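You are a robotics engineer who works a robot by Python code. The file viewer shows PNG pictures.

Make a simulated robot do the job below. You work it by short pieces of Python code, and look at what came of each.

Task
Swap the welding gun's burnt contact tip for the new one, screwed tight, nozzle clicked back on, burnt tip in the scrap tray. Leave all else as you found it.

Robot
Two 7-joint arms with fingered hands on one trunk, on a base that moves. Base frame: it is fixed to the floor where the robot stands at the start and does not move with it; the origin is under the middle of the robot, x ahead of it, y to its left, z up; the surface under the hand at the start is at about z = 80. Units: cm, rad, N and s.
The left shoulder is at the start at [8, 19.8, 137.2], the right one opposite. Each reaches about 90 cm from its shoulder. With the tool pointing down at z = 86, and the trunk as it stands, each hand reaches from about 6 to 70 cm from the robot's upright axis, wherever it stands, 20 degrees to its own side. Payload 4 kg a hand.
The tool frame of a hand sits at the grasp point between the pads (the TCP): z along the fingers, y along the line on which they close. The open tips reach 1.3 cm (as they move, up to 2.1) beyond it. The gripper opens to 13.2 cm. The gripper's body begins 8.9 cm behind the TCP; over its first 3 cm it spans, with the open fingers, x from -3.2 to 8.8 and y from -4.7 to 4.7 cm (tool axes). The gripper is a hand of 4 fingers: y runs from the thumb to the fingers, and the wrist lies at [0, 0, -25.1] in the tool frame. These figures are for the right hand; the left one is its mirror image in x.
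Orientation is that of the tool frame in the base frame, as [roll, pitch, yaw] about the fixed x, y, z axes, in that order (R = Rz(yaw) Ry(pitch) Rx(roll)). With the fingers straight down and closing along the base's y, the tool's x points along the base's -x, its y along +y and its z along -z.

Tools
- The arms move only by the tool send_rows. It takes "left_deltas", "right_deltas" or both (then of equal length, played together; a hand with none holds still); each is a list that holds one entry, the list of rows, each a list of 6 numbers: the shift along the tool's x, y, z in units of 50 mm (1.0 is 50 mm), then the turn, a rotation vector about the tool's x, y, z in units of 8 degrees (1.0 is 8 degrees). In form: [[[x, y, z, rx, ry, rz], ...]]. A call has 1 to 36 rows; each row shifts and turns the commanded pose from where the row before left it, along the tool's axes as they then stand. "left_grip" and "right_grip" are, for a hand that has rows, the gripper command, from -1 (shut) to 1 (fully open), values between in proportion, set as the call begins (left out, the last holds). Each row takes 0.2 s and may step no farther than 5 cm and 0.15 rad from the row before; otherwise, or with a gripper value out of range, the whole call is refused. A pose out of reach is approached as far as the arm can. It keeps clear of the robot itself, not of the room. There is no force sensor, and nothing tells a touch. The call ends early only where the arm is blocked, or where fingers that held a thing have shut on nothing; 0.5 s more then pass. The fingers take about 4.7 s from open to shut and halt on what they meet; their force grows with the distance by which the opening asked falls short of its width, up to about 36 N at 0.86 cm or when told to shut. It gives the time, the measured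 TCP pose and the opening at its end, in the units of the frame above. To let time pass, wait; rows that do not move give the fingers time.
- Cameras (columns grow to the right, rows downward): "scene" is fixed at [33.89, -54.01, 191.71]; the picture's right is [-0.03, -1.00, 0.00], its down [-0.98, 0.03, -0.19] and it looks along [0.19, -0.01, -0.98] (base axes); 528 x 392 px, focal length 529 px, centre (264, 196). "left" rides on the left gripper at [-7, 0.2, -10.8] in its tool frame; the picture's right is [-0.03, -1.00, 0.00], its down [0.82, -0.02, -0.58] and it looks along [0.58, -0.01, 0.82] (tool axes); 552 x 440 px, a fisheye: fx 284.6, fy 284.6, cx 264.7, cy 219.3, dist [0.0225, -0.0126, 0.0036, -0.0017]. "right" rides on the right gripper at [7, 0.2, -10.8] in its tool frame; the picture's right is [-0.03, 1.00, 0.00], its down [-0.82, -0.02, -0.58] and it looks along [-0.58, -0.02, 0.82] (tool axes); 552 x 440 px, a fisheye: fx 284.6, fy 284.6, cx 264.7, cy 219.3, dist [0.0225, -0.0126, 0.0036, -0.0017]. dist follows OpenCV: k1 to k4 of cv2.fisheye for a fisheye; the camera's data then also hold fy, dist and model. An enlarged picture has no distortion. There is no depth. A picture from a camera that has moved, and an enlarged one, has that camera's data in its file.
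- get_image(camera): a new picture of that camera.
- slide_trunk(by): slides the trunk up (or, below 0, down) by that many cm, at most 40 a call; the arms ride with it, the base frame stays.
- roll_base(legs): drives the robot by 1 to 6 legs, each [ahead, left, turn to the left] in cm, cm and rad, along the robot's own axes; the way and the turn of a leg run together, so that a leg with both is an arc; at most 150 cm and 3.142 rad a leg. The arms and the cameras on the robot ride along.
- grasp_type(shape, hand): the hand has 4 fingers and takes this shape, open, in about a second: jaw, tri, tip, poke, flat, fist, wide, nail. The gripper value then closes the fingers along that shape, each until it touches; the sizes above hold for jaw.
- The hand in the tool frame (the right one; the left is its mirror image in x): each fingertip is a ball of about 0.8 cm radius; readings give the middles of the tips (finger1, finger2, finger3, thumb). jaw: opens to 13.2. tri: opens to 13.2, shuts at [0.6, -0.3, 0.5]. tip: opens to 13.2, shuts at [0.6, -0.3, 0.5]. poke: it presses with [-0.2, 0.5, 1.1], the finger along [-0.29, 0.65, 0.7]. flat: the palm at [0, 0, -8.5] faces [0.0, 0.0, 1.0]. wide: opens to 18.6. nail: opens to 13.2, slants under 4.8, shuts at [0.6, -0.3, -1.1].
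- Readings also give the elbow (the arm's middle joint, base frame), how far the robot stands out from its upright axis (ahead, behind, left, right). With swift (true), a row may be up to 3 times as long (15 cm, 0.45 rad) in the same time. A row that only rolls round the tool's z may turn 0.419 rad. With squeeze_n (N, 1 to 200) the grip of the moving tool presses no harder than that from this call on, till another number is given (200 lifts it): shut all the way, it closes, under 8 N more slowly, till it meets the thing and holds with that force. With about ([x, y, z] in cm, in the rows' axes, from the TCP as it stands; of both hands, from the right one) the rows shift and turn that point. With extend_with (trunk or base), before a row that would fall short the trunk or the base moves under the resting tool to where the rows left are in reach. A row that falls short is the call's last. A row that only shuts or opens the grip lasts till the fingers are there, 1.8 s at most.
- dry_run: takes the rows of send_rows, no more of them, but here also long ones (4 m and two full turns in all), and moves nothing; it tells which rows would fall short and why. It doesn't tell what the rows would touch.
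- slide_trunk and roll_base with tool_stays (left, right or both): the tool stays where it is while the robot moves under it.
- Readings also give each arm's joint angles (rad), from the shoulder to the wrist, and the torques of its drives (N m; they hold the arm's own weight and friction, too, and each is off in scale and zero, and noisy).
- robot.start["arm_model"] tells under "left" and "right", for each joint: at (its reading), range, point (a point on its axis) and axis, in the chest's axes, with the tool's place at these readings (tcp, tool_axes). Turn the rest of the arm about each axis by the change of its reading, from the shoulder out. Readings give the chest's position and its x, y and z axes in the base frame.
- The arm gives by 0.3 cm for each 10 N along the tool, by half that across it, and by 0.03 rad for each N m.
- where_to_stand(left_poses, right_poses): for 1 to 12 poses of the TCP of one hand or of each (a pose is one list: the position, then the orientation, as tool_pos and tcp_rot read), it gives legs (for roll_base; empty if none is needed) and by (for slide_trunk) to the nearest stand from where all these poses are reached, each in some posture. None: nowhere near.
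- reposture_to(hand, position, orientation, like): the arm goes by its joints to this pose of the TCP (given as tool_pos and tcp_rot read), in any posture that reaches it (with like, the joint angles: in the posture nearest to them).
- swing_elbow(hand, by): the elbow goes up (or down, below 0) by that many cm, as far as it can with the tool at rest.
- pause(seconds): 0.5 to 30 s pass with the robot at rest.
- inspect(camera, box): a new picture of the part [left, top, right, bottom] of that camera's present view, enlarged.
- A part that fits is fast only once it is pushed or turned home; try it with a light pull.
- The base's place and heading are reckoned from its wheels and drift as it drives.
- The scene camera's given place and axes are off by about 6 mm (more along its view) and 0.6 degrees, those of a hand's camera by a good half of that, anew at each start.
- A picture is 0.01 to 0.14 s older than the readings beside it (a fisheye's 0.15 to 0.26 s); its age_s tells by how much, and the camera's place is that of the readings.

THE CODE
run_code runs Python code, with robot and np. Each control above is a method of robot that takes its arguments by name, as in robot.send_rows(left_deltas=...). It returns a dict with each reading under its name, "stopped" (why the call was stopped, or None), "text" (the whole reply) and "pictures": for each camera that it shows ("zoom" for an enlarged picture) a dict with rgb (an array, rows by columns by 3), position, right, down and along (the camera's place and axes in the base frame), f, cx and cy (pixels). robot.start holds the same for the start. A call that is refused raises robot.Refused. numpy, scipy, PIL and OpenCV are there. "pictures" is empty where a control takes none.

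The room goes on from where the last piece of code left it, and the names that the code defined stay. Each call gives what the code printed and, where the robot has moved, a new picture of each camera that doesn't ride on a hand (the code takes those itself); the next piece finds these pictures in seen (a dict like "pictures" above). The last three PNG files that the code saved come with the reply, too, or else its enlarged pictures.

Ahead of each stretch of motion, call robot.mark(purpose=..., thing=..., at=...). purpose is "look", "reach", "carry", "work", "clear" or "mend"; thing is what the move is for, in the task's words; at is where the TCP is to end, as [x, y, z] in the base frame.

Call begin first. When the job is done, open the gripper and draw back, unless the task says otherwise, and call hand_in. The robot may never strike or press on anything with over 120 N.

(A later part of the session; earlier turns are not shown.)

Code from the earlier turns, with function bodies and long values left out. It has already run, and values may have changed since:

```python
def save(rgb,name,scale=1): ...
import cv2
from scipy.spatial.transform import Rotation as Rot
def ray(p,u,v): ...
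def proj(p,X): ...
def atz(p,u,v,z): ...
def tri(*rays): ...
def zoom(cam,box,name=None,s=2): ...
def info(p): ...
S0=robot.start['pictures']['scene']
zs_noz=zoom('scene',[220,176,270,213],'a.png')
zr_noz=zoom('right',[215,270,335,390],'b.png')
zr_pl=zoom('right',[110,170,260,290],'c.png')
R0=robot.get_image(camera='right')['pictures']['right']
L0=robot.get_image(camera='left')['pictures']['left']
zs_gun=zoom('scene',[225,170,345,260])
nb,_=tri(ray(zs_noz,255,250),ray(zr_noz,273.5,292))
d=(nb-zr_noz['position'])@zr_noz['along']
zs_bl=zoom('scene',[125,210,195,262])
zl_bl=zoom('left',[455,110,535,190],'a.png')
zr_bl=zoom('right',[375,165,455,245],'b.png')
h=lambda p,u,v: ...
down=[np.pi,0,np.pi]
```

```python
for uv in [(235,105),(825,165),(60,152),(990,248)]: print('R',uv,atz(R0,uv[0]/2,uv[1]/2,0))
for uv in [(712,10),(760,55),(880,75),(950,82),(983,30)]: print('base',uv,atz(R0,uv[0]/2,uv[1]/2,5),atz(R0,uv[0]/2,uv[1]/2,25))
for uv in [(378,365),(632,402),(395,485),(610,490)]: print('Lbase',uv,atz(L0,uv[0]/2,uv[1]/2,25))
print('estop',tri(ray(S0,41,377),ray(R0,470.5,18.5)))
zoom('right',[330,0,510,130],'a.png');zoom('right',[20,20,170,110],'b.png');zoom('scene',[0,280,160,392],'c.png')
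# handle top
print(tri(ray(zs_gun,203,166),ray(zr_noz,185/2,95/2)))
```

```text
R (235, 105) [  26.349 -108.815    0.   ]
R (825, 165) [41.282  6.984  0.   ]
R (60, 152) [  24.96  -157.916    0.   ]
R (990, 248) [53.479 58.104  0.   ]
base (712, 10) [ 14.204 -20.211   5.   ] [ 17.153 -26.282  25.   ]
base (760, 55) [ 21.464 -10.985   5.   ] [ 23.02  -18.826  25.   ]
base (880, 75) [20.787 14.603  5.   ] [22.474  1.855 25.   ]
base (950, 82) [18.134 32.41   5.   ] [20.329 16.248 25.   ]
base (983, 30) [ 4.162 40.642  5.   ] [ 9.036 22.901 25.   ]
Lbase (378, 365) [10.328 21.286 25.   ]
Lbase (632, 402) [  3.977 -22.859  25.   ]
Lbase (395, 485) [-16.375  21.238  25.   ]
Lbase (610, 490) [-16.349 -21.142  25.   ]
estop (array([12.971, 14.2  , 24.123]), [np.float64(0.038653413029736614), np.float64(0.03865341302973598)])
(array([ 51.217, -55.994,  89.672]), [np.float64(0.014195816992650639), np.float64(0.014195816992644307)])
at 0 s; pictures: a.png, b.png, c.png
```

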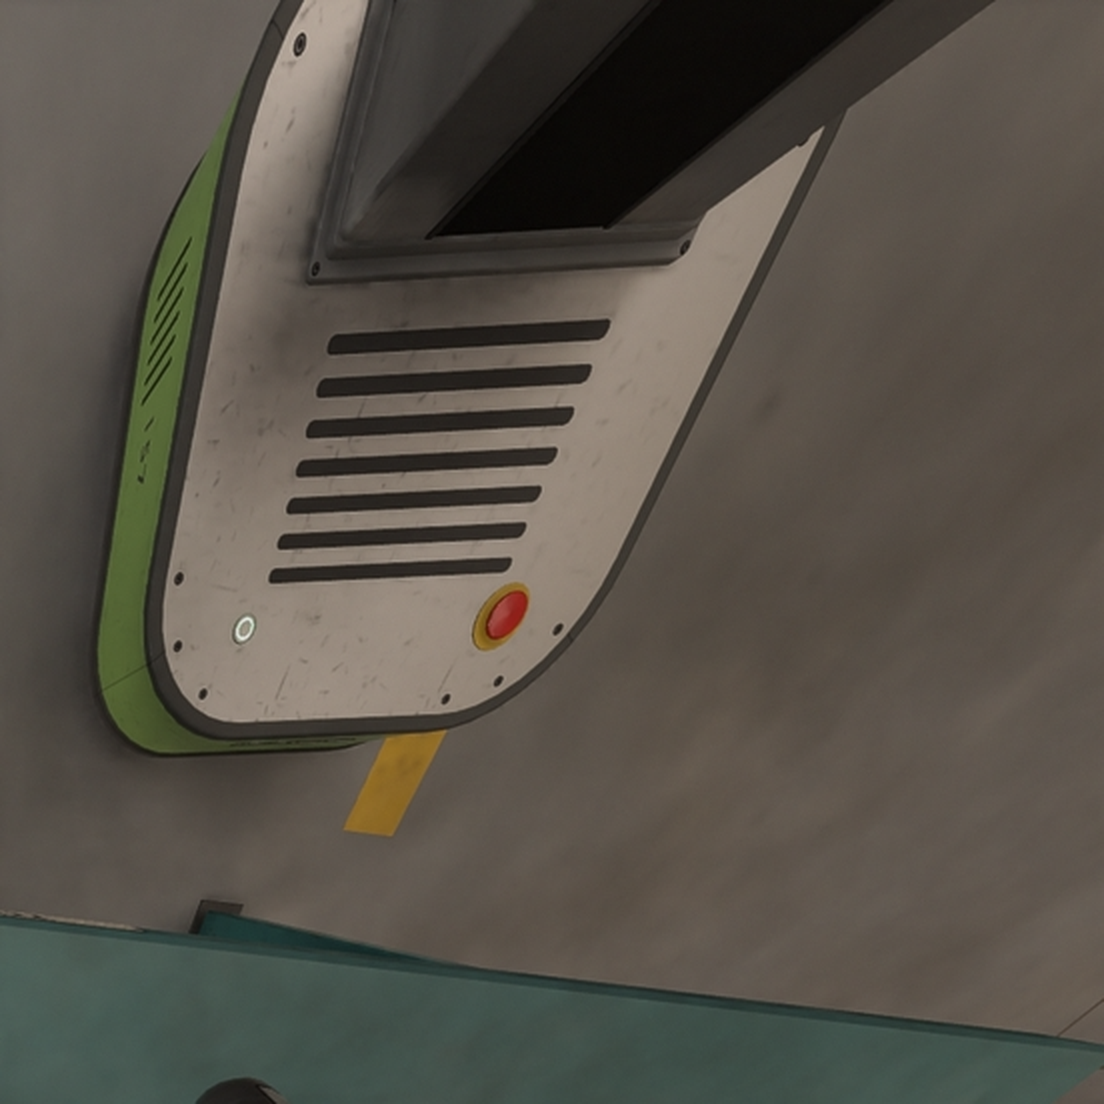

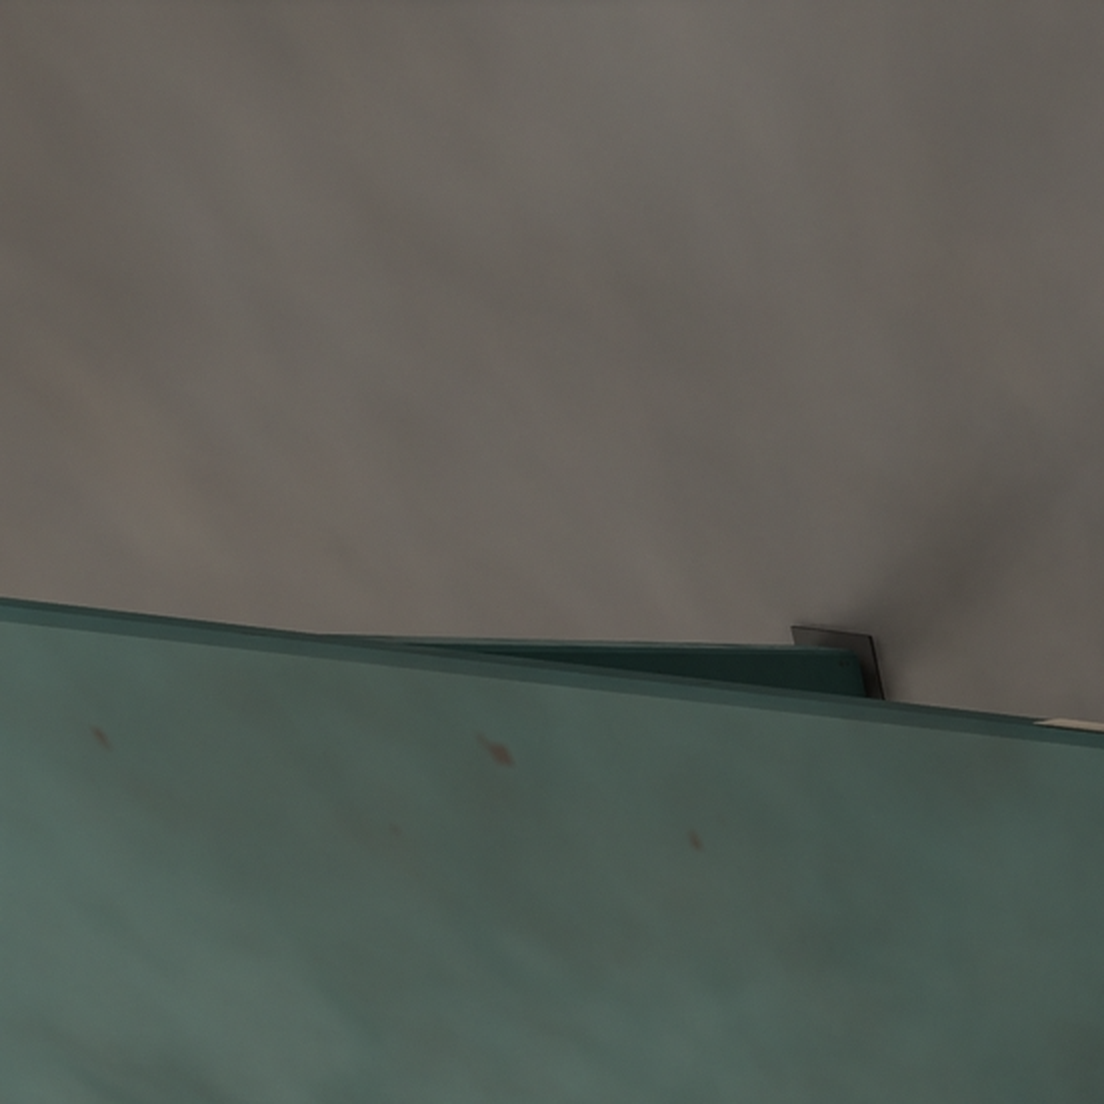

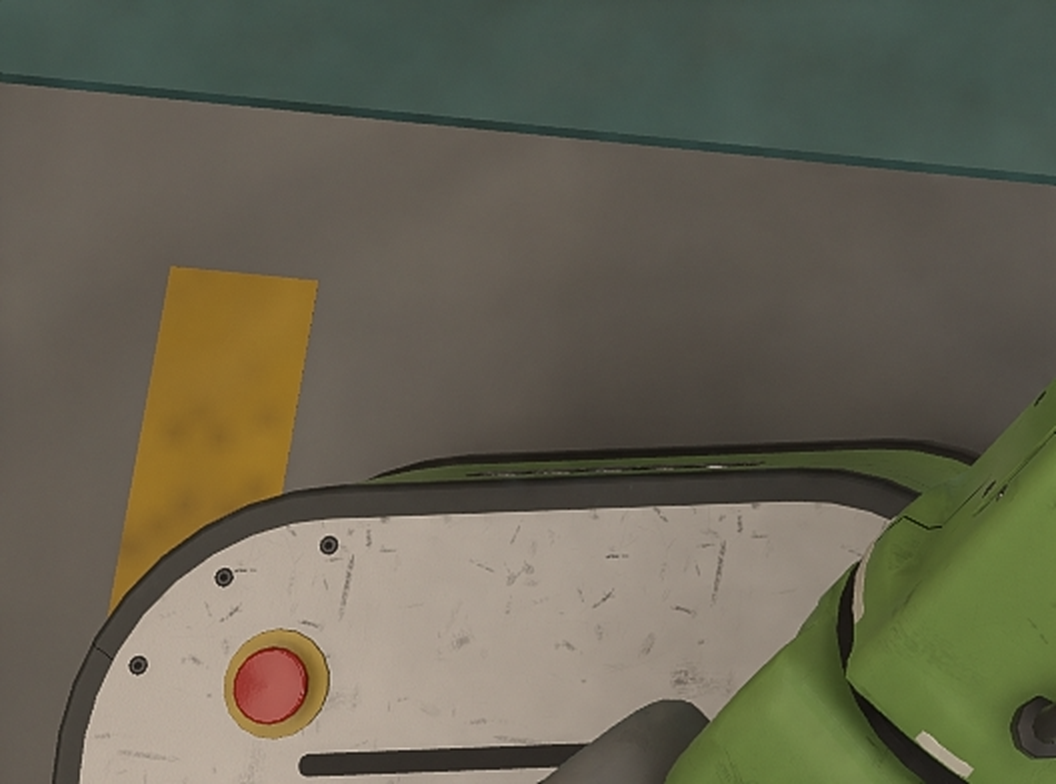

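```python
from scipy.optimize import least_squares
AM=robot.start['arm_model']
def fk(hand,q,full=False):
    m=AM[hand];R=np.eye(3);t=np.zeros(3);pts=[]
    for i in range(7):
        a=np.array(m['axis'][i]);p=np.array(m['point'][i])
        pts.append(R@p+t)
        Ri=Rot.from_rotvec(a/np.linalg.norm(a)*(q[i]-m['at'][i])).as_matrix()
        t=R@(p-Ri@p)+t;R=R@Ri
    T=np.array(m['tool_axes']).T
    return (R@np.array(m['tcp'])+t,R@T,pts) if full else (R@np.array(m['tcp'])+t,R@T)
def ik(hand,P,Rm,base,q0=None,cz=137.14):
    Rb=Rot.from_euler('z',base[2]).as_matrix();c=np.array([base[0]+.3,base[1],cz])
    Pc=Rb.T@(np.array(P)-c);Rc=Rb.T@Rm
    m=AM[hand];lo,hi=np.array(m['range']).T
    q0=np.array(m['at'] if q0 is None else q0);q0=np.clip(q0,lo+1e-3,hi-1e-3)
    def f(q):
        p,R=fk(hand,q);return np.r_[p-Pc,20*Rot.from_matrix(Rc.T@R).as_rotvec(),0.05*(q-q0)]
    s=least_squares(f,q0,bounds=(lo,hi),max_nfev=60)
    return s.x,np.linalg.norm(s.fun[:6])
def Rdown(yaw): return Rot.from_euler('xyz',[np.pi,0,np.pi+yaw]).as_matrix()
def Rhor(az,up=1):
    z=np.array([np.cos(az),np.sin(az),0]);x=np.array([0,0,1.0*up]);return np.c_[x,np.cross(z,x),z]
G=np.array([51.9,-51.2,0])
for base in [(8,-38,0),(10,-45,0),(5,-45,0),(8,-50,-.13),(10,-40,-.25)]:
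    print('base',base)
    for nm,P,Rm in [('gun',G+[0,0,102],Rdown(0)),('gunhi',G+[0,0,108],Rdown(0)),('block',[47.4,-32.4,85.5],Rdown(0)),('tray',[82,-22,85],Rot.from_euler('y',-.4).as_matrix()@Rdown(0))]:
        print('  L',nm,*ik('left',P,Rm,base))
    for az in [0.5,0.9,1.3]:
        for P in [G+[0,0,100],G+[0,0,110],G+[-14*np.cos(az),-14*np.sin(az),105]]:
            print('  R',az,P,*ik('right',P,Rhor(az),base,q0=[0.3,0,.9,.9,0.3,1.5,0]))
```

```text
base (8, -38, 0)
  L gun [-0.746  0.223  0.85   0.986  1.845  2.862 -2.121] 0.00010622150618887306
  L gunhi [-0.746  0.184  1.25   0.625  1.845  2.862 -2.121] 0.00027648787621123753
  L block [-0.429 -0.224  0.488  1.589  2.26   2.359 -2.023] 0.0003112932869808456
  L tray [-0.07   0.797  0.022  0.587  2.783  1.185 -1.814] 0.00101440619758688
  R 0.5 [ 51.9 -51.2 100. ] [ 0.39  -1.152  1.091  1.296 -1.607  1.093  2.427] 0.0012981549729874282
  R 0.5 [ 51.9 -51.2 110. ] [ 0.391 -1.152  0.922  1.812 -1.861  1.041  2.88 ] 0.0015052432252340364
  R 0.5 [ 39.614 -57.912 105.   ] [-1.678 -1.152 -0.454  2.446  0.844  1.55   0.317] 0.5324502204717994
  R 0.9 [ 51.9 -51.2 100. ] [ 0.582 -0.968  1.444  0.722 -2.099  1.797  2.209] 0.0007122351752085058
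  R 0.9 [ 51.9 -51.2 110. ] [ 0.583 -1.152  1.52   1.121 -2.121  1.789  2.505] 0.0007913028959999924
  R 0.9 [ 43.197 -62.167 105.   ] [ 1.129 -0.767  1.053  1.236 -2.784  2.746  1.9  ] 0.0009785952686051068
  R 1.3 [ 51.9 -51.2 100. ] [ 0.55  -0.468  1.118  0.668 -2.504  2.332  2.019] 0.0005698523339147757
  R 1.3 [ 51.9 -51.2 110. ] [ 0.55  -0.621  1.294  0.925 -2.435  2.347  2.3  ] 0.0005941618395985377
  R 1.3 [ 48.155 -64.69  105.   ] [ 0.885  0.208 -0.209  1.713 -2.771  2.862  2.017] 2.936603061638262
base (10, -45, 0)
  L gun [-0.658 -0.144  1.232  0.97   1.845  2.862 -2.21 ] 0.00022340053233288503
  L gunhi [-0.658 -0.178  1.614  0.623  1.845  2.862 -2.21 ] 0.00034921977463336
  L block [-0.245 -0.367  0.511  1.715  2.254  2.367 -2.213] 0.0003272164525226119
  L tray [ 0.057  0.627  0.134  0.737  2.803  1.297 -1.997] 0.0005588682312845198
  R 0.5 [ 51.9 -51.2 100. ] [-0.115 -1.152  0.908  1.486 -1.048  0.579  2.26 ] 0.002247608707288268
  R 0.5 [ 51.9 -51.2 110. ] [-0.111 -1.152  0.747  1.971 -1.659  0.452  3.002] 0.13740843902089622
  R 0.5 [ 39.614 -57.912 105.   ] [-1.47  -1.152 -0.156  2.389  0.92   1.232  0.235] 0.0011956392297382823
  R 0.9 [ 51.9 -51.2 100. ] [ 0.333 -1.152  1.415  0.909 -1.87   1.497  2.29 ] 0.0009192192715547882
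  R 0.9 [ 51.9 -51.2 110. ] [ 0.334 -1.152  1.182  1.536 -1.991  1.463  2.717] 0.0010543891242026065
  R 0.9 [ 43.197 -62.167 105.   ] [ 1.069 -1.039  1.08   1.414 -2.668  2.581  1.97 ] 0.0008761759236278954
  R 1.3 [ 51.9 -51.2 100. ] [ 0.38  -0.716  1.283  0.707 -2.298  2.064  2.149] 0.0006106953645400274
  R 1.3 [ 51.9 -51.2 110. ] [ 0.38  -0.897  1.451  0.99  -2.273  2.071  2.416] 0.0006611333226603741
  R 1.3 [ 48.155 -64.69  105.   ] [ 0.8    0.065 -0.204  1.876 -2.77   2.862  2.04 ] 0.8470427328053183
base (5, -45, 0)
  L gun [-0.592  0.096  0.997  0.965  1.845  2.862 -2.275] 0.00015087859756912
  L gunhi [-0.592  0.065  1.383  0.61   1.845  2.862 -2.275] 0.00030276769428083325
  L block [-0.21  -0.216  0.511  1.551  2.269  2.345 -2.232] 0.00027743221578541827
  L tray [ 0.04   1.065 -0.211  0.416  2.862  0.986 -1.859] 1.1778588887566341
  R 0.5 [ 51.9 -51.2 100. ] [-0.081 -1.152  1.221  1.149 -1.073  0.626  2.249] 0.001956117846993885
  R 0.5 [ 51.9 -51.2 110. ] [-0.077 -1.152  1.038  1.685 -1.679  0.491  3.002] 0.1821522600232501
  R 0.5 [ 39.614 -57.912 105.   ] [ 0.877 -1.152  0.531  1.99  -2.03   1.653  2.441] 0.0010538384505958916
  R 0.9 [ 51.9 -51.2 100. ] [ 0.265 -1.021  1.641  0.485 -1.791  1.433  2.233] 0.002949506846146741
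  R 0.9 [ 51.9 -51.2 110. ] [ 0.265 -1.152  1.509  1.136 -1.928  1.379  2.668] 0.001082096711035705
  R 0.9 [ 43.197 -62.167 105.   ] [ 0.873 -1.034  1.264  1.19  -2.386  2.212  2.206] 0.0006732395943261451
  R 1.3 [ 51.9 -51.2 100. ] [ 0.325 -0.51   1.269  0.495 -2.241  1.986  2.172] 0.0006001764392381678
  R 1.3 [ 51.9 -51.2 110. ] [ 0.326 -0.704  1.495  0.725 -2.229  1.989  2.433] 0.000654380830490065
  R 1.3 [ 48.155 -64.69  105.   ] [ 0.709 -0.369  1.033  0.84  -2.739  2.687  1.933] 0.0007744837867452581
base (8, -50, -0.13)
  L gun [-0.41  -0.368  1.399  1.028  1.844  2.862 -2.328] 0.0002690956944135816
  L gunhi [-0.41  -0.426  1.658  0.874  1.844  2.862 -2.328] 1.393194853985491
  L block [ 0.09  -0.423  0.532  1.744  2.26   2.357 -2.412] 0.00033113734751580163
  L tray [ 0.301  0.639  0.128  0.725  2.852  1.295 -2.124] 0.0005904980050040232
  R 0.5 [ 51.9 -51.2 100. ] [-0.545 -1.152  1.299  1.056 -0.342  0.435  1.68 ] 0.00185407400586376
  R 0.5 [ 51.9 -51.2 110. ] [-0.544 -1.056  0.951  1.732  1.014 -0.119  0.621] 0.0006629926739268077
  R 0.5 [ 39.614 -57.912 105.   ] [-0.249 -1.152  0.371  2.106 -1.158  0.521  2.418] 0.003782175533488101
  R 0.9 [ 51.9 -51.2 100. ] [-0.111 -1.081  1.658  0.515 -1.555  1.176  2.244] 0.0010255122470134033
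  R 0.9 [ 51.9 -51.2 110. ] [-0.11  -1.152  1.416  1.255 -1.822  1.078  2.789] 0.0014289171391821721
  R 0.9 [ 43.197 -62.167 105.   ] [ 0.551 -1.152  1.177  1.375 -2.195  1.925  2.35 ] 0.0007681363662661316
  R 1.3 [ 51.9 -51.2 100. ] [ 0.026 -0.608  1.386  0.436 -2.074  1.763  2.239] 0.0007606690756936212
  R 1.3 [ 51.9 -51.2 110. ] [ 0.026 -0.839  1.658  0.632 -2.097  1.754  2.482] 0.0007401670430652473
  R 1.3 [ 48.155 -64.69  105.   ] [ 0.454 -0.575  1.187  0.862 -2.517  2.408  2.127] 0.0005905911207944951
base (10, -40, -0.25)
  L gun [-0.526 -0.255  1.321  0.992  1.844  2.862 -2.092] 0.00024899010664112344
  L gunhi [-0.526 -0.297  1.658  0.713  1.844  2.862 -2.092] 0.5427634325151932
  L block [-0.128 -0.47   0.482  1.845  2.256  2.364 -2.078] 0.0003938360958936473
  L tray [ 0.263  0.359  0.278  0.987  2.727  1.453 -2.002] 0.00037232297458076897
  R 0.5 [ 51.9 -51.2 100. ] [-0.113 -1.152  1.235  1.133 -1.35   0.834  2.369] 0.0015917771143461486
  R 0.5 [ 51.9 -51.2 110. ] [-0.111 -1.152  1.047  1.684 -1.775  0.742  2.967] 0.0020979620941145053
  R 0.5 [ 39.614 -57.912 105.   ] [ 0.855 -1.152  0.706  1.847 -2.217  1.958  2.334] 0.0009005287269725508
  R 0.9 [ 51.9 -51.2 100. ] [ 0.155 -0.94   1.523  0.584 -1.932  1.582  2.258] 0.002558427747998391
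  R 0.9 [ 51.9 -51.2 110. ] [ 0.155 -1.152  1.619  0.989 -1.997  1.557  2.567] 0.0009149337632181411
  R 0.9 [ 43.197 -62.167 105.   ] [ 0.713 -0.894  1.212  1.143 -2.491  2.368  2.142] 0.000645533863735366
  R 1.3 [ 51.9 -51.2 100. ] [ 0.173 -0.43   1.179  0.532 -2.346  2.128  2.117] 0.0005635644911226743
  R 1.3 [ 51.9 -51.2 110. ] [ 0.174 -0.608  1.399  0.758 -2.311  2.137  2.383] 0.0006086305469980729
  R 1.3 [ 48.155 -64.69  105.   ] [ 0.527  0.251 -0.182  1.634 -2.793  2.862  1.998] 0.27792279074656534
at 0 s; pictures: none, as the robot has not moved
```

```python
from scipy.spatial.transform import Slerp
for base in [(8,-40,0),(9,-44,0)]:
  for az in [0.6,0.8,1.0]:
    print('base',base,'az',az)
    u=np.array([np.cos(az),np.sin(az),0])
    P0=np.array([36.7+base[0],-51.9+base[1],98.5]);P1=G+[0,0,100]-8*u
    sl=Slerp([0,1],Rot.from_matrix([Rdown(0),Rhor(az,-1)]));q=None;worst=0
    for s in np.linspace(0,1,11):
        q,e=ik('right',P0+(P1-P0)*s,sl(s).as_matrix(),base,q);worst=max(worst,e)
    print(' pre',q,round(worst,2))
    for P in [G+[0,0,100],G+[0,0,109],G+[0,0,109]-14*u]:
        q,e=ik('right',P,Rhor(az,-1),base,q);print('   ',P,q,round(e,2),fk('right',q,True)[2][3])
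```

```text
base (8, -40, 0) az 0.6
 pre [ 0.866 -0.235 -0.199  2.566  2.862  2.862 -0.836] 16.17
    [ 51.9 -51.2 100. ] [ 0.348 -1.152  1.181  1.177  2.159 -1.163  3.002] 0.46 [ -2.804 -15.751 -23.478]
    [ 51.9 -51.2 109. ] [ 0.194 -1.152  0.948  1.637  2.109 -0.867  3.002] 3.24 [ -7.154 -16.658 -23.979]
    [ 40.345 -59.105 109.   ] [ 0.574 -1.152  0.327  2.156  2.186 -1.094  3.002] 8.62 [-13.434  -5.886 -20.872]
base (8, -40, 0) az 0.8
 pre [ 0.752 -0.107 -0.211  2.438  2.862  2.862 -0.88 ] 14.99
    [ 51.9 -51.2 100. ] [ 0.471  0.105 -0.211  2.366  2.862  2.862 -0.633] 17.09 [ 10.975 -21.223 -33.712]
    [ 51.9 -51.2 109. ] [ 0.31  -1.152  1.253  1.223  2.257 -1.26   3.002] 5.35 [ -1.808 -16.516 -23.136]
    [ 42.146 -61.243 109.   ] [ 0.744 -1.152  0.911  1.496  2.381 -1.588  3.002] 11.73 [ -3.895  -8.844 -23.977]
base (8, -40, 0) az 1.0
 pre [ 0.904 -0.545  1.658  0.035  2.862  2.862 -1.901] 11.3
    [ 51.9 -51.2 100. ] [ 0.658 -0.431  1.658  0.035  2.862  2.862 -1.759] 16.13 [ 15.686 -25.697 -17.435]
    [ 51.9 -51.2 109. ] [ 0.339  0.222 -0.211  2.561  2.862  2.862 -0.35 ] 14.38 [ 14.845 -22.084 -33.058]
    [ 44.336 -62.981 109.   ] [ 0.955 -1.062  1.658  1.139  2.862  2.862 -1.386] 12.24 [  6.453 -17.728 -19.999]
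base (9, -44, 0) az 0.6
 pre [ 1.867 -0.915 -0.454  2.513  2.862  2.862 -1.97 ] 13.58
    [ 51.9 -51.2 100. ] [ 1.867 -0.994 -0.454  2.421  2.862  2.862 -2.089] 11.73 [ 16.61    9.414 -14.765]
    [ 51.9 -51.2 109. ] [ 1.867 -1.152 -0.439  2.566  2.862  2.862 -2.089] 13.08 [ 17.158  11.245 -10.055]
    [ 40.345 -59.105 109.   ] [ 1.867 -1.152 -0.065  2.566  2.862  2.862 -1.824] 11.87 [ 16.48    8.98  -15.994]
base (9, -44, 0) az 0.8
 pre [ 0.684 -0.159 -0.211  2.514  2.862  2.862 -0.832] 15.66
    [ 51.9 -51.2 100. ] [ 0.381  0.093 -0.211  2.424  2.862  2.862 -0.552] 17.99 [ 10.731 -20.778 -33.754]
    [ 51.9 -51.2 109. ] [ 0.131 -1.152  1.059  1.489  2.171 -1.023  3.002] 4.18 [ -5.425 -17.848 -23.854]
    [ 42.146 -61.243 109.   ] [ 0.538 -1.152  0.541  1.922  2.271 -1.284  3.002] 10.07 [-11.136  -8.296 -22.65 ]
base (9, -44, 0) az 1.0
 pre [ 0.603  0.065 -0.454  2.479  2.862  2.862 -0.928] 14.61
    [ 51.9 -51.2 100. ] [ 0.337  0.126 -0.211  2.31   2.862  2.862 -0.694] 16.49 [ 11.818 -21.013 -33.63 ]
    [ 51.9 -51.2 109. ] [ 0.247  0.186 -0.142  2.566  2.862  2.862 -0.28 ] 14.6 [ 15.008 -21.421 -33.046]
    [ 44.336 -62.981 109.   ] [ 0.901 -1.152  1.658  1.221  2.862  2.862 -1.377] 12.48 [  5.246 -16.403 -19.721]
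at 0 s; pictures: none, as the robot has not moved
```

```python
def ikm(hand,P,Rm,base,q0,cz=137.14):
    # with mid-range preference
    Rb=Rot.from_euler('z',base[2]).as_matrix();c=np.array([base[0]+.3,base[1],cz])
    Pc=Rb.T@(np.array(P)-c);Rc=Rb.T@Rm
    m=AM[hand];lo,hi=np.array(m['range']).T;mid=(lo+hi)/2;hw=(hi-lo)/2
    q0=np.clip(q0,lo+1e-3,hi-1e-3)
    def f(q):
        p,R=fk(hand,q);return np.r_[p-Pc,20*Rot.from_matrix(Rc.T@R).as_rotvec(),0.4*((q-mid)/hw)**3]
    s=least_squares(f,q0,bounds=(lo,hi),max_nfev=40)
    return s.x,np.linalg.norm(s.fun[:6]),np.min(np.r_[s.x-lo,hi-s.x])
for base in [(8,-38,0)]:
  for up in [-1,1]:
    for az in [0.2,0.5,0.8,1.1]:
      u=np.array([np.cos(az),np.sin(az),0]);seen_=[]
      for w in [(-2,1.5,-1),(-2,1.5,2),(2,-1.5,2),(2,-1.5,-1),(-1,-1.5,1),(1,1.5,0)]:
        q,e,mg=ikm('right',G+[0,0,100],Rhor(az,up),base,np.r_[0.4,-.8,1.1,1.0,w])
        if e>.2 or any(np.abs(q-s).max()<.3 for s in seen_): continue
        seen_.append(q);print(base,'up',up,'az',az,q,round(mg,2))
        for P in [G+[0,0,100]-6*u,G+[0,0,109],G+[0,0,109]-14*u,G+[0,-15,109]]:
            q2,e,mg=ikm('right',P,Rhor(az,up),base,q);print('      ',P,q2,round(e,2),round(mg,2))
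```

```text
(8, -38, 0) up -1 az 0.2 [-0.126 -0.704  0.055  2.045 -0.459  0.218 -1.225] 0.45
       [ 46.02  -52.392 100.   ] [-0.042 -0.844 -0.01   2.13  -0.6    0.384 -1.187] 0.01 0.31
       [ 51.9 -51.2 109. ] [-0.131 -0.804  0.151  2.308  0.688 -0.127 -2.191] 0.05 0.26
       [ 38.179 -53.981 109.   ] [-0.468 -1.152 -0.143  2.533  0.578  0.492 -2.351] 0.06 0.0
       [ 51.9 -66.2 109. ] [ 0.883 -0.664  0.295  2.121 -2.026  1.286 -0.152] 0.01 0.45
(8, -38, 0) up -1 az 0.2 [-0.114 -0.676  0.001  2.076  2.7   -0.219  2.116] 0.16
       [ 46.02  -52.392 100.   ] [-0.02  -0.834 -0.029  2.141  2.669 -0.395  2.218] 0.07 0.19
       [ 51.9 -51.2 109. ] [-0.134 -1.146  0.711  1.972  2.095 -0.083  2.66 ] 0.09 0.01
       [ 38.179 -53.981 109.   ] [-0.045 -1.152 -0.132  2.532  2.862 -0.397  2.032] 0.8 0.0
       [ 51.9 -66.2 109. ] [ 0.698 -1.152  1.023  1.535  2.154 -0.983  3.002] 3.97 0.0
(8, -38, 0) up -1 az 0.5 [ 0.39  -0.618  0.095  1.975 -1.757  1.047 -0.431] 0.53
       [ 46.635 -54.077 100.   ] [ 0.788 -0.687  0.065  2.03  -1.975  1.537 -0.617] 0.0 0.46
       [ 51.9 -51.2 109. ] [ 0.391 -0.745  0.272  2.184 -1.966  1.051 -0.1  ] 0.01 0.38
       [ 39.614 -57.912 109.   ] [ 1.45  -0.794  0.209  2.258 -2.547  2.541 -0.904] 0.04 0.31
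       [ 51.9 -66.2 109. ] [ 0.983 -0.436  0.31   1.947 -2.153  1.794 -0.306] 0.0 0.62
(8, -38, 0) up -1 az 0.5 [ 0.383 -1.152  1.091  1.292  2.136 -1.085  3.002] 0.0
       [ 46.635 -54.077 100.   ] [ 0.627 -1.152  0.882  1.442  2.208 -1.329  3.002] 2.31 0.0
       [ 51.9 -51.2 109. ] [ 0.222 -1.152  0.881  1.72   2.076 -0.788  3.002] 2.78 0.0
       [ 39.614 -57.912 109.   ] [ 0.581 -1.152  0.21   2.276  2.139 -0.993  3.002] 7.91 0.0
       [ 51.9 -66.2 109. ] [ 0.852 -1.152  1.658  0.669  2.33  -1.595  3.002] 6.19 0.0
(8, -38, 0) up -1 az 0.5 [ 0.39  -0.583  0.029  2.013  1.94  -1.048 -3.001] 0.0
       [ 46.635 -54.077 100.   ] [ 0.788 -0.668  0.03   2.05   2.066 -1.538 -2.853] 0.01 0.15
       [ 51.9 -51.2 109. ] [ 0.39  -0.7    0.194  2.229  1.73  -1.053 -2.66 ] 0.01 0.34
       [ 39.614 -57.912 109.   ] [ 1.449 -0.81   0.236  2.244  2.625 -2.54  -2.017] 0.04 0.24
       [ 51.9 -66.2 109. ] [ 0.983 -0.394  0.233  1.994  2.106 -1.794 -2.317] 0.0 0.57
(8, -38, 0) up -1 az 0.8 [ 0.566 -0.447  0.155  1.817 -2.051  1.634 -0.534] 0.61
       [ 47.72  -55.504 100.   ] [ 0.846 -0.452  0.143  1.833 -2.247  2.019 -0.718] 0.01 0.6
       [ 51.9 -51.2 109. ] [ 0.567 -0.536  0.31   2.024 -2.11   1.641 -0.259] 0.0 0.54
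       [ 42.146 -61.243 109.   ] [ 1.195 -0.425  0.201  2.05  -2.533  2.614 -0.794] 0.02 0.25
       [ 51.9 -66.2 109. ] [ 0.969 -0.169  0.24   1.773 -2.292  2.197 -0.494] 0.01 0.57
(8, -38, 0) up -1 az 0.8 [ 0.566 -0.412  0.087  1.857  2.068 -1.634 -2.689] 0.31
       [ 47.72  -55.504 100.   ] [ 0.846 -0.433  0.105  1.856  2.239 -2.019 -2.511] 0.01 0.49
       [ 51.9 -51.2 109. ] [ 0.566 -0.494  0.234  2.07   2.014 -1.641 -2.403] 0.01 0.5
       [ 42.146 -61.243 109.   ] [ 1.195 -0.472  0.287  2.     2.756 -2.616 -1.795] 0.03 0.11
       [ 51.9 -66.2 109. ] [ 0.969 -0.167  0.236  1.776  2.399 -2.197 -2.085] 0.01 0.46
(8, -38, 0) up -1 az 1.1 [ 0.58  -0.25   0.207  1.599 -2.272  2.07  -0.713] 0.59
       [ 49.178 -56.547 100.   ] [ 0.778 -0.2    0.18   1.579 -2.482  2.398 -0.918] 0.01 0.38
       [ 51.9 -51.2 109. ] [ 0.581 -0.282  0.275  1.848 -2.238  2.064 -0.423] 0.01 0.62
       [ 45.55  -63.677 109.   ] [ 1.003  0.032 -0.092  1.925 -2.698  2.862 -0.956] 0.45 0.0
       [ 51.9 -66.2 109. ] [ 0.904  0.103  0.122  1.594 -2.552  2.636 -0.82 ] 0.02 0.23
(8, -38, 0) up -1 az 1.1 [ 0.58  -0.218  0.143  1.639  2.271 -2.071 -2.446] 0.56
       [ 49.178 -56.547 100.   ] [ 0.778 -0.211  0.203  1.566  2.475 -2.398 -2.245] 0.01 0.39
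       [ 51.9 -51.2 109. ] [ 0.58  -0.26   0.234  1.873  2.298 -2.064 -2.164] 0.01 0.56
       [ 45.55  -63.677 109.   ] [ 0.998 -0.677  1.32   0.918  2.862 -2.862 -1.853] 1.03 0.0
       [ 51.9 -66.2 109. ] [ 0.904  0.031  0.268  1.503  2.774 -2.64  -1.787] 0.03 0.09
(8, -38, 0) up 1 az 0.2 [-0.128 -0.71   0.067  2.037 -0.443  0.219  1.9  ] 0.44
       [ 46.02  -52.392 100.   ] [-0.047 -0.846 -0.005  2.127 -0.584  0.382  1.941] 0.02 0.31
       [ 51.9 -51.2 109. ] [-0.125 -0.841  0.217  2.27   0.81  -0.124  0.827] 0.01 0.3
       [ 38.179 -53.981 109.   ] [-0.494 -1.152 -0.143  2.533  0.619  0.51   0.745] 0.03 0.0
       [ 51.9 -66.2 109. ] [ 0.883 -0.784  0.501  1.996 -2.004  1.282  2.946] 0.02 0.06
(8, -38, 0) up 1 az 0.2 [-0.111 -0.672 -0.007  2.08   2.681 -0.221 -1.006] 0.18
       [ 46.02  -52.392 100.   ] [-0.012 -0.832 -0.033  2.143  2.647 -0.4   -0.901] 0.09 0.21
       [ 51.9 -51.2 109. ] [-0.125 -0.841  0.217  2.27   0.81  -0.124  0.827] 0.01 0.3
       [ 38.179 -53.981 109.   ] [-0.045 -1.152 -0.132  2.531  2.862 -0.398 -1.11 ] 0.8 0.0
       [ 51.9 -66.2 109. ] [ 0.882 -0.651  0.273  2.133  1.831 -1.286  0.569] 0.0 0.43
(8, -38, 0) up 1 az 0.5 [ 0.39  -0.659  0.173  1.929 -1.75   1.048  2.699] 0.3
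       [ 46.635 -54.077 100.   ] [ 0.788 -0.7    0.09   2.015 -1.974  1.538  2.521] 0.01 0.45
       [ 51.9 -51.2 109. ] [ 0.391 -0.853  0.456  2.074 -1.937  1.048  2.998] 0.02 0.0
       [ 39.614 -57.912 109.   ] [ 1.45  -0.805  0.227  2.247 -2.549  2.542  2.233] 0.03 0.31
       [ 51.9 -66.2 109. ] [ 0.984 -0.656  0.704  1.694 -2.145  1.792  2.756] 0.01 0.25
(8, -38, 0) up 1 az 0.5 [ 0.39  -0.612  0.083  1.982  1.946 -1.047  0.133] 0.54
       [ 46.635 -54.077 100.   ] [ 0.788 -0.684  0.06   2.033  2.067 -1.537  0.284] 0.0 0.47
       [ 51.9 -51.2 109. ] [ 0.39  -0.733  0.252  2.195  1.737 -1.051  0.469] 0.01 0.37
       [ 39.614 -57.912 109.   ] [ 1.449 -0.816  0.248  2.237  2.624 -2.54   1.121] 0.04 0.24
       [ 51.9 -66.2 109. ] [ 0.983 -0.429  0.298  1.955  2.107 -1.793  0.815] 0.0 0.61
(8, -38, 0) up 1 az 0.8 [ 0.567 -0.523  0.302  1.727 -2.047  1.634  2.588] 0.41
       [ 47.72  -55.504 100.   ] [ 0.846 -0.484  0.204  1.796 -2.247  2.019  2.417] 0.01 0.59
       [ 51.9 -51.2 109. ] [ 0.567 -0.69   0.579  1.857 -2.098  1.638  2.831] 0.01 0.17
       [ 42.146 -61.243 109.   ] [ 1.195 -0.457  0.259  2.015 -2.538  2.616  2.336] 0.02 0.25
       [ 51.9 -66.2 109. ] [ 0.969 -0.529  0.944  1.276 -2.327  2.207  2.486] 0.01 0.52
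(8, -38, 0) up 1 az 0.8 [ 0.566 -0.441  0.143  1.824  2.069 -1.634  0.447] 0.6
       [ 47.72  -55.504 100.   ] [ 0.846 -0.456  0.149  1.829  2.239 -2.019  0.626] 0.01 0.6
       [ 51.9 -51.2 109. ] [ 0.566 -0.526  0.292  2.035  2.016 -1.641  0.729] 0.0 0.53
       [ 42.146 -61.243 109.   ] [ 1.194 -0.484  0.308  1.987  2.755 -2.617  1.343] 0.03 0.11
       [ 51.9 -66.2 109. ] [ 0.969 -0.219  0.336  1.714  2.397 -2.198  1.043] 0.01 0.47
(8, -38, 0) up 1 az 1.1 [ 0.58  -0.484  0.692  1.258 -2.281  2.07   2.34 ] 0.58
       [ 49.178 -56.547 100.   ] [ 0.778 -0.249  0.281  1.514 -2.486  2.398  2.21 ] 0.01 0.38
       [ 51.9 -51.2 109. ] [ 0.581 -0.593  0.859  1.452 -2.254  2.069  2.592] 0.01 0.41
       [ 45.55  -63.677 109.   ] [ 1.003  0.032 -0.091  1.924 -2.698  2.862  2.185] 0.45 0.0
       [ 51.9 -66.2 109. ] [ 0.904  0.072  0.186  1.554 -2.557  2.639  2.311] 0.02 0.22
(8, -38, 0) up 1 az 1.1 [ 0.58  -0.265  0.237  1.58   2.269 -2.07   0.684] 0.59
       [ 49.178 -56.547 100.   ] [ 0.778 -0.429  0.661  1.244  2.448 -2.395  0.809] 0.01 0.41
       [ 51.9 -51.2 109. ] [ 0.58  -0.3    0.309  1.827  2.297 -2.064  0.966] 0.01 0.57
       [ 45.55  -63.677 109.   ] [ 0.999 -0.776  1.658  0.531  2.777 -2.862  1.118] 0.87 0.0
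       [ 51.9 -66.2 109. ] [ 0.904 -0.338  1.127  0.796  2.702 -2.672  1.143] 0.03 0.16
at 0 s; pictures: none, as the robot has not moved
```

```python
ST=robot.start
def show(r,hands=('left','right')):
    global ST; ST=r
    print('t',r['time_s'],'stopped',r['stopped'],'base',r['robot x, y, heading'],'chest',r['chest position'])
    for hd in hands:
        print(' ',hd,r[hd+'_tool_pos'],r[hd+'_tcp_rot'],'gap',r[hd+'_finger_gap'],'\n     q',r[hd+'_joint angles'],'\n     tq',r[hd+'_joint torques'],'\n     tips',np.array(r[hd+'_fingertips']).tolist())
robot.mark(purpose='reach',thing='nozzle',at=[51.9,-51.2,100])
r=robot.roll_base(legs=[[4.5,-20,0]]);show(r)
if not r['stopped']:
    r=robot.roll_base(legs=[[4.5,-20,0]],tool_stays='left');show(r)
```

```text
t 2.3 stopped None base [4.3, -20.55, 0.002] chest [5.03, -20.79, 137.34]
  left [53.36, -24.32, 98.56] [3.138, -0.002, -3.137] gap 13.19 
     q [-0.527, 0.162, 0.731, 1.162, 1.866, 2.84, -2.32] 
     tq [1.79, 13.98, 12.09, 6.04, 0.07, 0.01, -0.34] 
     tips [[-1.8, 7.44, 0.51], [1.77, 7.42, 0.51], [1.85, -7.39, 0.44], [-1.74, -7.35, 0.43]]
  right [41.59, -72.54, 98.59] [3.137, -0.003, -3.14] gap 13.21 
     q [0.843, -0.063, 0.956, 1.166, 1.847, 2.861, -0.567] 
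     tq [-0.37, 8.23, 15.88, 9.1, -0.02, 0.0, -0.1] 
     tips [[1.83, 7.43, 0.45], [-1.71, 7.38, 0.5], [-1.77, -7.37, 0.55], [1.77, -7.41, 0.5]]
t 7.1 stopped None base [9.21, -40.46, 0.007] chest [9.48, -40.44, 137.21]
  left [53.17, -23.81, 98.69] [3.139, -0.001, -3.134] gap 13.19 
     q [-0.098, -0.442, 1.243, 1.253, 1.868, 2.836, -2.745] 
     tq [0.43, 8.83, 11.81, 5.6, 0.12, -0.05, -0.26] 
     tips [[-1.8, 7.44, 0.51], [1.77, 7.42, 0.51], [1.85, -7.39, 0.44], [-1.74, -7.35, 0.43]]
  right [46.47, -91.84, 98.64] [3.14, -0.002, -3.132] gap 13.21 
     q [0.843, -0.061, 0.953, 1.168, 1.848, 2.859, -0.565] 
     tq [0.28, 8.71, 15.58, 8.52, 0.1, -0.16, -0.04] 
     tips [[1.83, 7.43, 0.45], [-1.71, 7.38, 0.5], [-1.77, -7.37, 0.55], [1.77, -7.41, 0.5]]
at 7 s; pictures: scene
```

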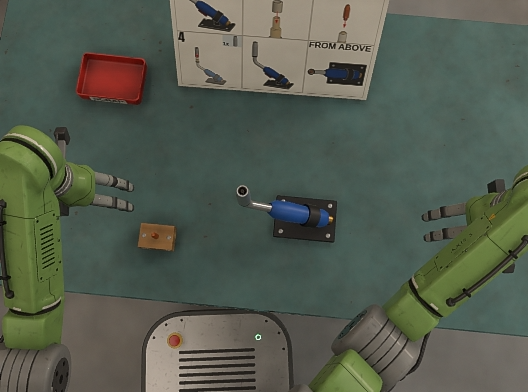

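```python
zoom('scene',[410,165,528,255],'a.png');zoom('scene',[30,120,160,225],'b.png')
R1=robot.get_image(camera='right')['pictures']['right'];L1=robot.get_image(camera='left')['pictures']['left']
save(np.hstack([L1['rgb'],R1['rgb']]),'c.png',1.5)
```

```text
at 7 s; pictures: a.png, b.png, c.png
```

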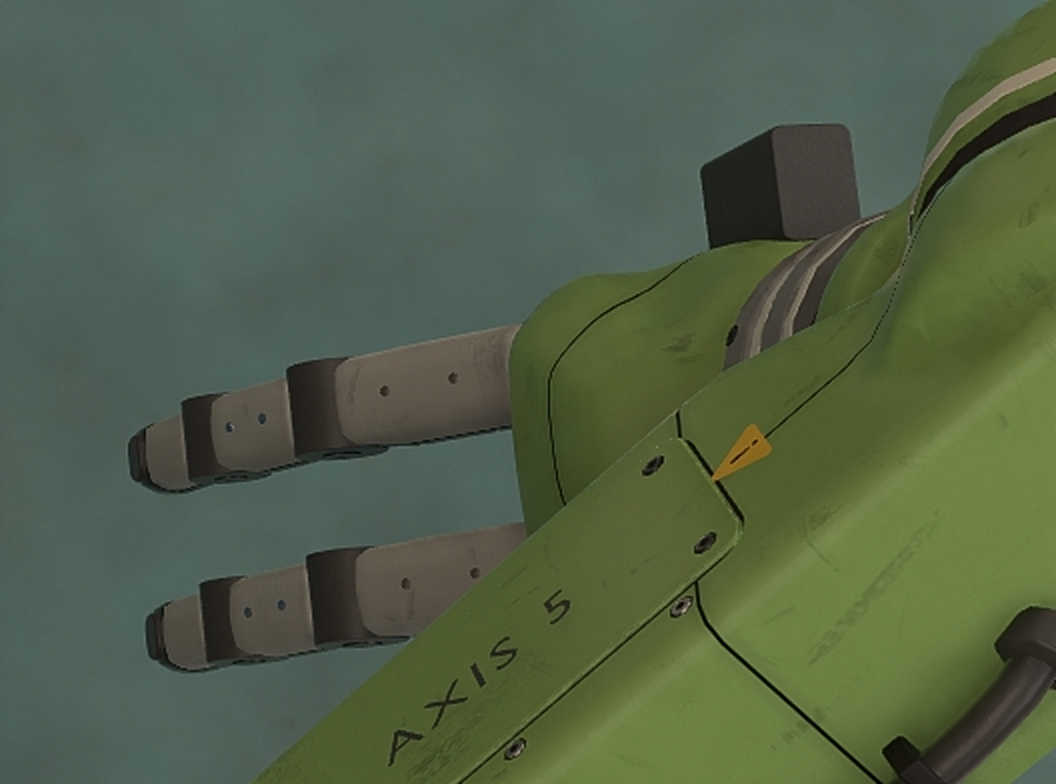

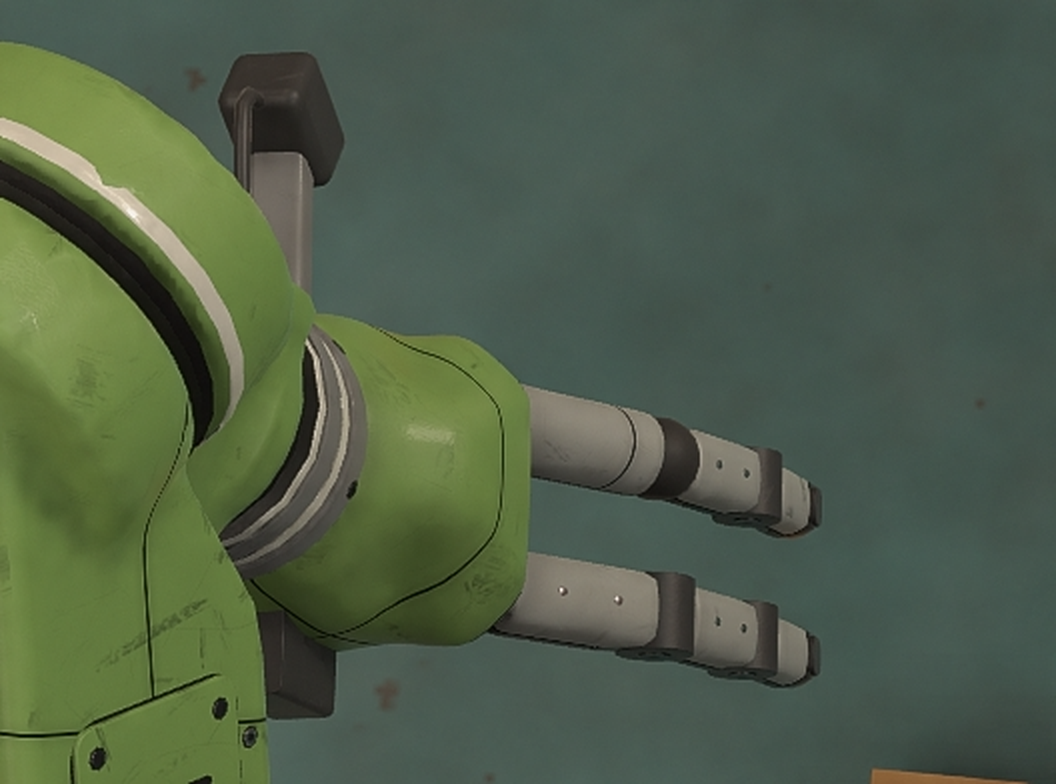

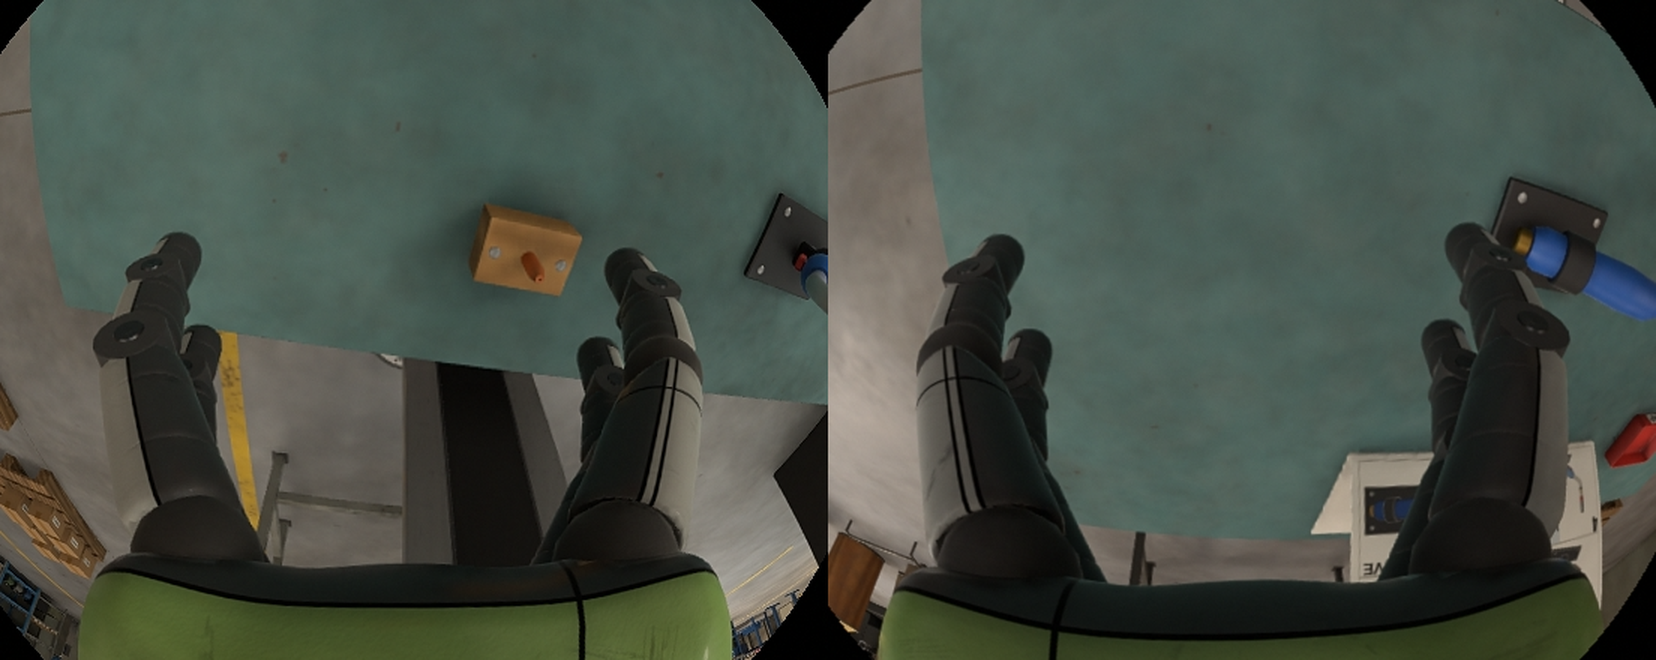

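```python
print(atz(L1,539.5/1.5,278/1.5,86.6), atz(R1,(1522-828)/1.5,197/1.5,81.3),atz(R0,136.5,203,81.3))
def pose(hand,r=None):
    r=r or ST
    return np.array(r[hand+'_tool_pos'],float),Rot.from_euler('xyz',r[hand+'_tcp_rot']).as_matrix()
def rows_from(P0,R0_,path):
    rows=[];P,R=P0,R0_
    for P1,R1_ in path:
        rows.append([float(v) for v in np.r_[R.T@(P1-P)/5.0,Rot.from_matrix(R.T@R1_).as_rotvec()/np.radians(8)]]);P,R=P1,R1_
    return rows
def seg(P0,Ra,P1,Rb,step=2.5,rstep=0.13,n=None):
    P0=np.array(P0,float);P1=np.array(P1,float);rv=Rot.from_matrix(Ra.T@Rb).as_rotvec()
    n=n or max(1,int(np.ceil(max(np.linalg.norm(P1-P0)/step,np.linalg.norm(rv)/rstep))))
    return [(P0+(P1-P0)*i/n,Ra@Rot.from_rotvec(rv*i/n).as_matrix()) for i in range(1,n+1)]
def fkw(hand,q):
    p,R=fk(hand,q);C=np.array(ST['chest axes']).T;return C@p+ST['chest position'],C@R
base=(9.2,-40.45,0.007);az=0.6;u=np.array([np.cos(az),np.sin(az),0]);RN=Rhor(az,-1)
Ppre=G+[0,0,100.3]-7*u
qg,e,mg=ikm('right',Ppre,RN,base,np.array([0.8,-.6,.1,2,-2,1.5,-.6]));print(qg,e,mg)
q0=np.array(ST['right_joint angles'])
for s in np.linspace(0,1,13):
    p,R=fkw('right',q0+(qg-q0)*s);print(round(s,2),p,R[:,2],R[:,0])
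P0,Ra=pose('right')
path=[fkw('right',q0+(qg-q0)*s) for s in np.linspace(0,1,31)[1:]]
print(robot.dry_run(right_deltas=[rows_from(P0,Ra,path)])['text'])
print(robot.dry_run(right_deltas=[rows_from(P0,Ra,seg(P0,Ra,Ppre,RN))])['text'])
```

```text
[ 48.276 -32.962  86.6  ] [ 47.009 -68.732  81.3  ] [ 46.524 -68.093  81.3  ]
[ 0.873 -0.684  0.069  2.036 -2.103  1.768 -0.696] 0.005993147688350392 0.4675073511086806
0.0 [ 46.211 -91.774  98.804] [ 0.    -0.001 -1.   ] [-1.    -0.007 -0.   ]
0.08 [ 37.467 -95.721  97.207] [-0.307 -0.196 -0.931] [-0.951  0.112  0.29 ]
0.17 [ 28.842 -97.781  99.13 ] [-0.602 -0.326 -0.729] [-0.799  0.257  0.544]
0.25 [ 21.824 -97.723 104.001] [-0.825 -0.38  -0.418] [-0.555  0.411  0.723]
0.33 [ 17.573 -95.585 110.727] [-0.932 -0.359 -0.042] [-0.249  0.554  0.794]
0.42 [ 16.704 -91.636 117.884] [-0.899 -0.273  0.341] [0.077 0.669 0.739]
0.5 [ 19.186 -86.313 123.968] [-0.728 -0.139  0.671] [0.374 0.74  0.559]
0.58 [ 24.354 -80.151 127.671] [-0.446  0.024  0.895] [0.593 0.756 0.276]
0.67 [ 31.045 -73.715 128.111] [-0.101  0.193  0.976] [ 0.699  0.711 -0.068]
0.75 [ 37.83  -67.553 124.993] [0.251 0.348 0.903] [ 0.676  0.606 -0.42 ]
0.83 [ 43.284 -62.147 118.655] [0.55  0.471 0.69 ] [ 0.528  0.444 -0.724]
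0.92 [ 46.254 -57.891 109.995] [0.75  0.547 0.372] [ 0.286  0.238 -0.928]
1.0 [ 46.069 -55.068 100.3  ] [ 0.825  0.566 -0.001] [-0.001  0.001 -1.   ]
right hand would fall short: row 26, 27, 28, 29, 30 (row 26: the arm would meet the robot's body; short by 1.0 cm and 0.035 rad; the last pose is in reach with the trunk moved by -40.0 cm; with extend_with the robot looks for a place from which the rows are in reach)
right fingertips at the last pose, as now bent (base frame): [[42.3, -48.7, 98.5], [42.3, -48.7, 102.1], [50.6, -60.9, 102.1], [50.6, -60.9, 98.5]]
right hand would fall short: row 7, 8, 9, 10, 11, 12, 13, 14, 15 (row 7: joint 5 at its end (1 is at the shoulder); short by 1.1 cm and 0.052 rad; the last pose is in reach with the trunk moved by -35.0 cm; with extend_with the robot looks for a place from which the rows are in reach)
right fingertips at the last pose, as now bent (base frame): [[42.3, -48.8, 98.5], [42.3, -48.8, 102.1], [50.7, -61.0, 102.1], [50.7, -61.0, 98.5]]
at 7 s; pictures: scene
```

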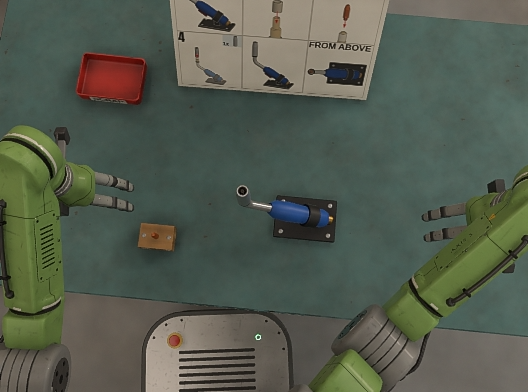

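```python
G=np.array([52.5,-51.8,0])
def rpy(R): return [float(v) for v in Rot.from_matrix(R).as_euler('xyz')]
import warnings;warnings.filterwarnings('ignore')
def ok(hand,P,R):
    t=robot.where_to_stand(**{hand+'_poses':[[float(v) for v in P]+rpy(R)]});return (t['legs'],t['by'])
for up in [-1,1]:
  for az in [0.7,0.9,1.1,1.3]:
    u=np.array([np.cos(az),np.sin(az),0]);R=Rhor(az,up)
    print(up,az,[ok('right',P,R) for P in [G+[0,0,100]-5*u,G+[0,0,100],G+[0,0,109],G+[0,-14,109],G+[-5,-13,109]]])
print([ok('right',G+[0,0,z],Rdown(0)) for z in (102,106,110,112)])
print([ok('left',G+[0,0,z],Rdown(0)) for z in (102,106,110,112)])
```

```text
-1 0.7 [([[0.0, 7.5, 0.0]], 0.0), ([[0.0, 7.5, 0.0]], 0.0), ([], -10.0), ([], 0.0), ([], 0.0)]
-1 0.9 [([], 0.0), ([], 0.0), ([], 0.0), ([], 0.0), ([], 0.0)]
-1 1.1 [([], 0.0), ([], 0.0), ([], 0.0), ([], 0.0), ([], 0.0)]
-1 1.3 [([], 0.0), ([], 0.0), ([], 0.0), ([], -10.0), ([[-7.5, 0.0, 0.0]], 0.0)]
1 0.7 [([[7.5, 0.0, 0.0]], 0.0), ([[0.0, -7.5, 0.0]], 0.0), ([], -10.0), ([], 0.0), ([], 0.0)]
1 0.9 [([], 0.0), ([], 0.0), ([], 0.0), ([], 0.0), ([], 0.0)]
1 1.1 [([], 0.0), ([], 0.0), ([], 0.0), ([], 0.0), ([], 0.0)]
1 1.3 [([], 0.0), ([], 0.0), ([], 0.0), ([], -10.0), ([[-7.5, 0.0, 0.0]], 0.0)]
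[([], 0.0), ([[-7.5, 0.0, 0.0]], 0.0), ([[-7.5, -7.5, 0.0]], 0.0), ([[-7.5, -7.5, 0.0]], 0.0)]
[([], 0.0), ([], 0.0), ([], 0.0), ([], 0.0)]
at 7 s; pictures: scene
```

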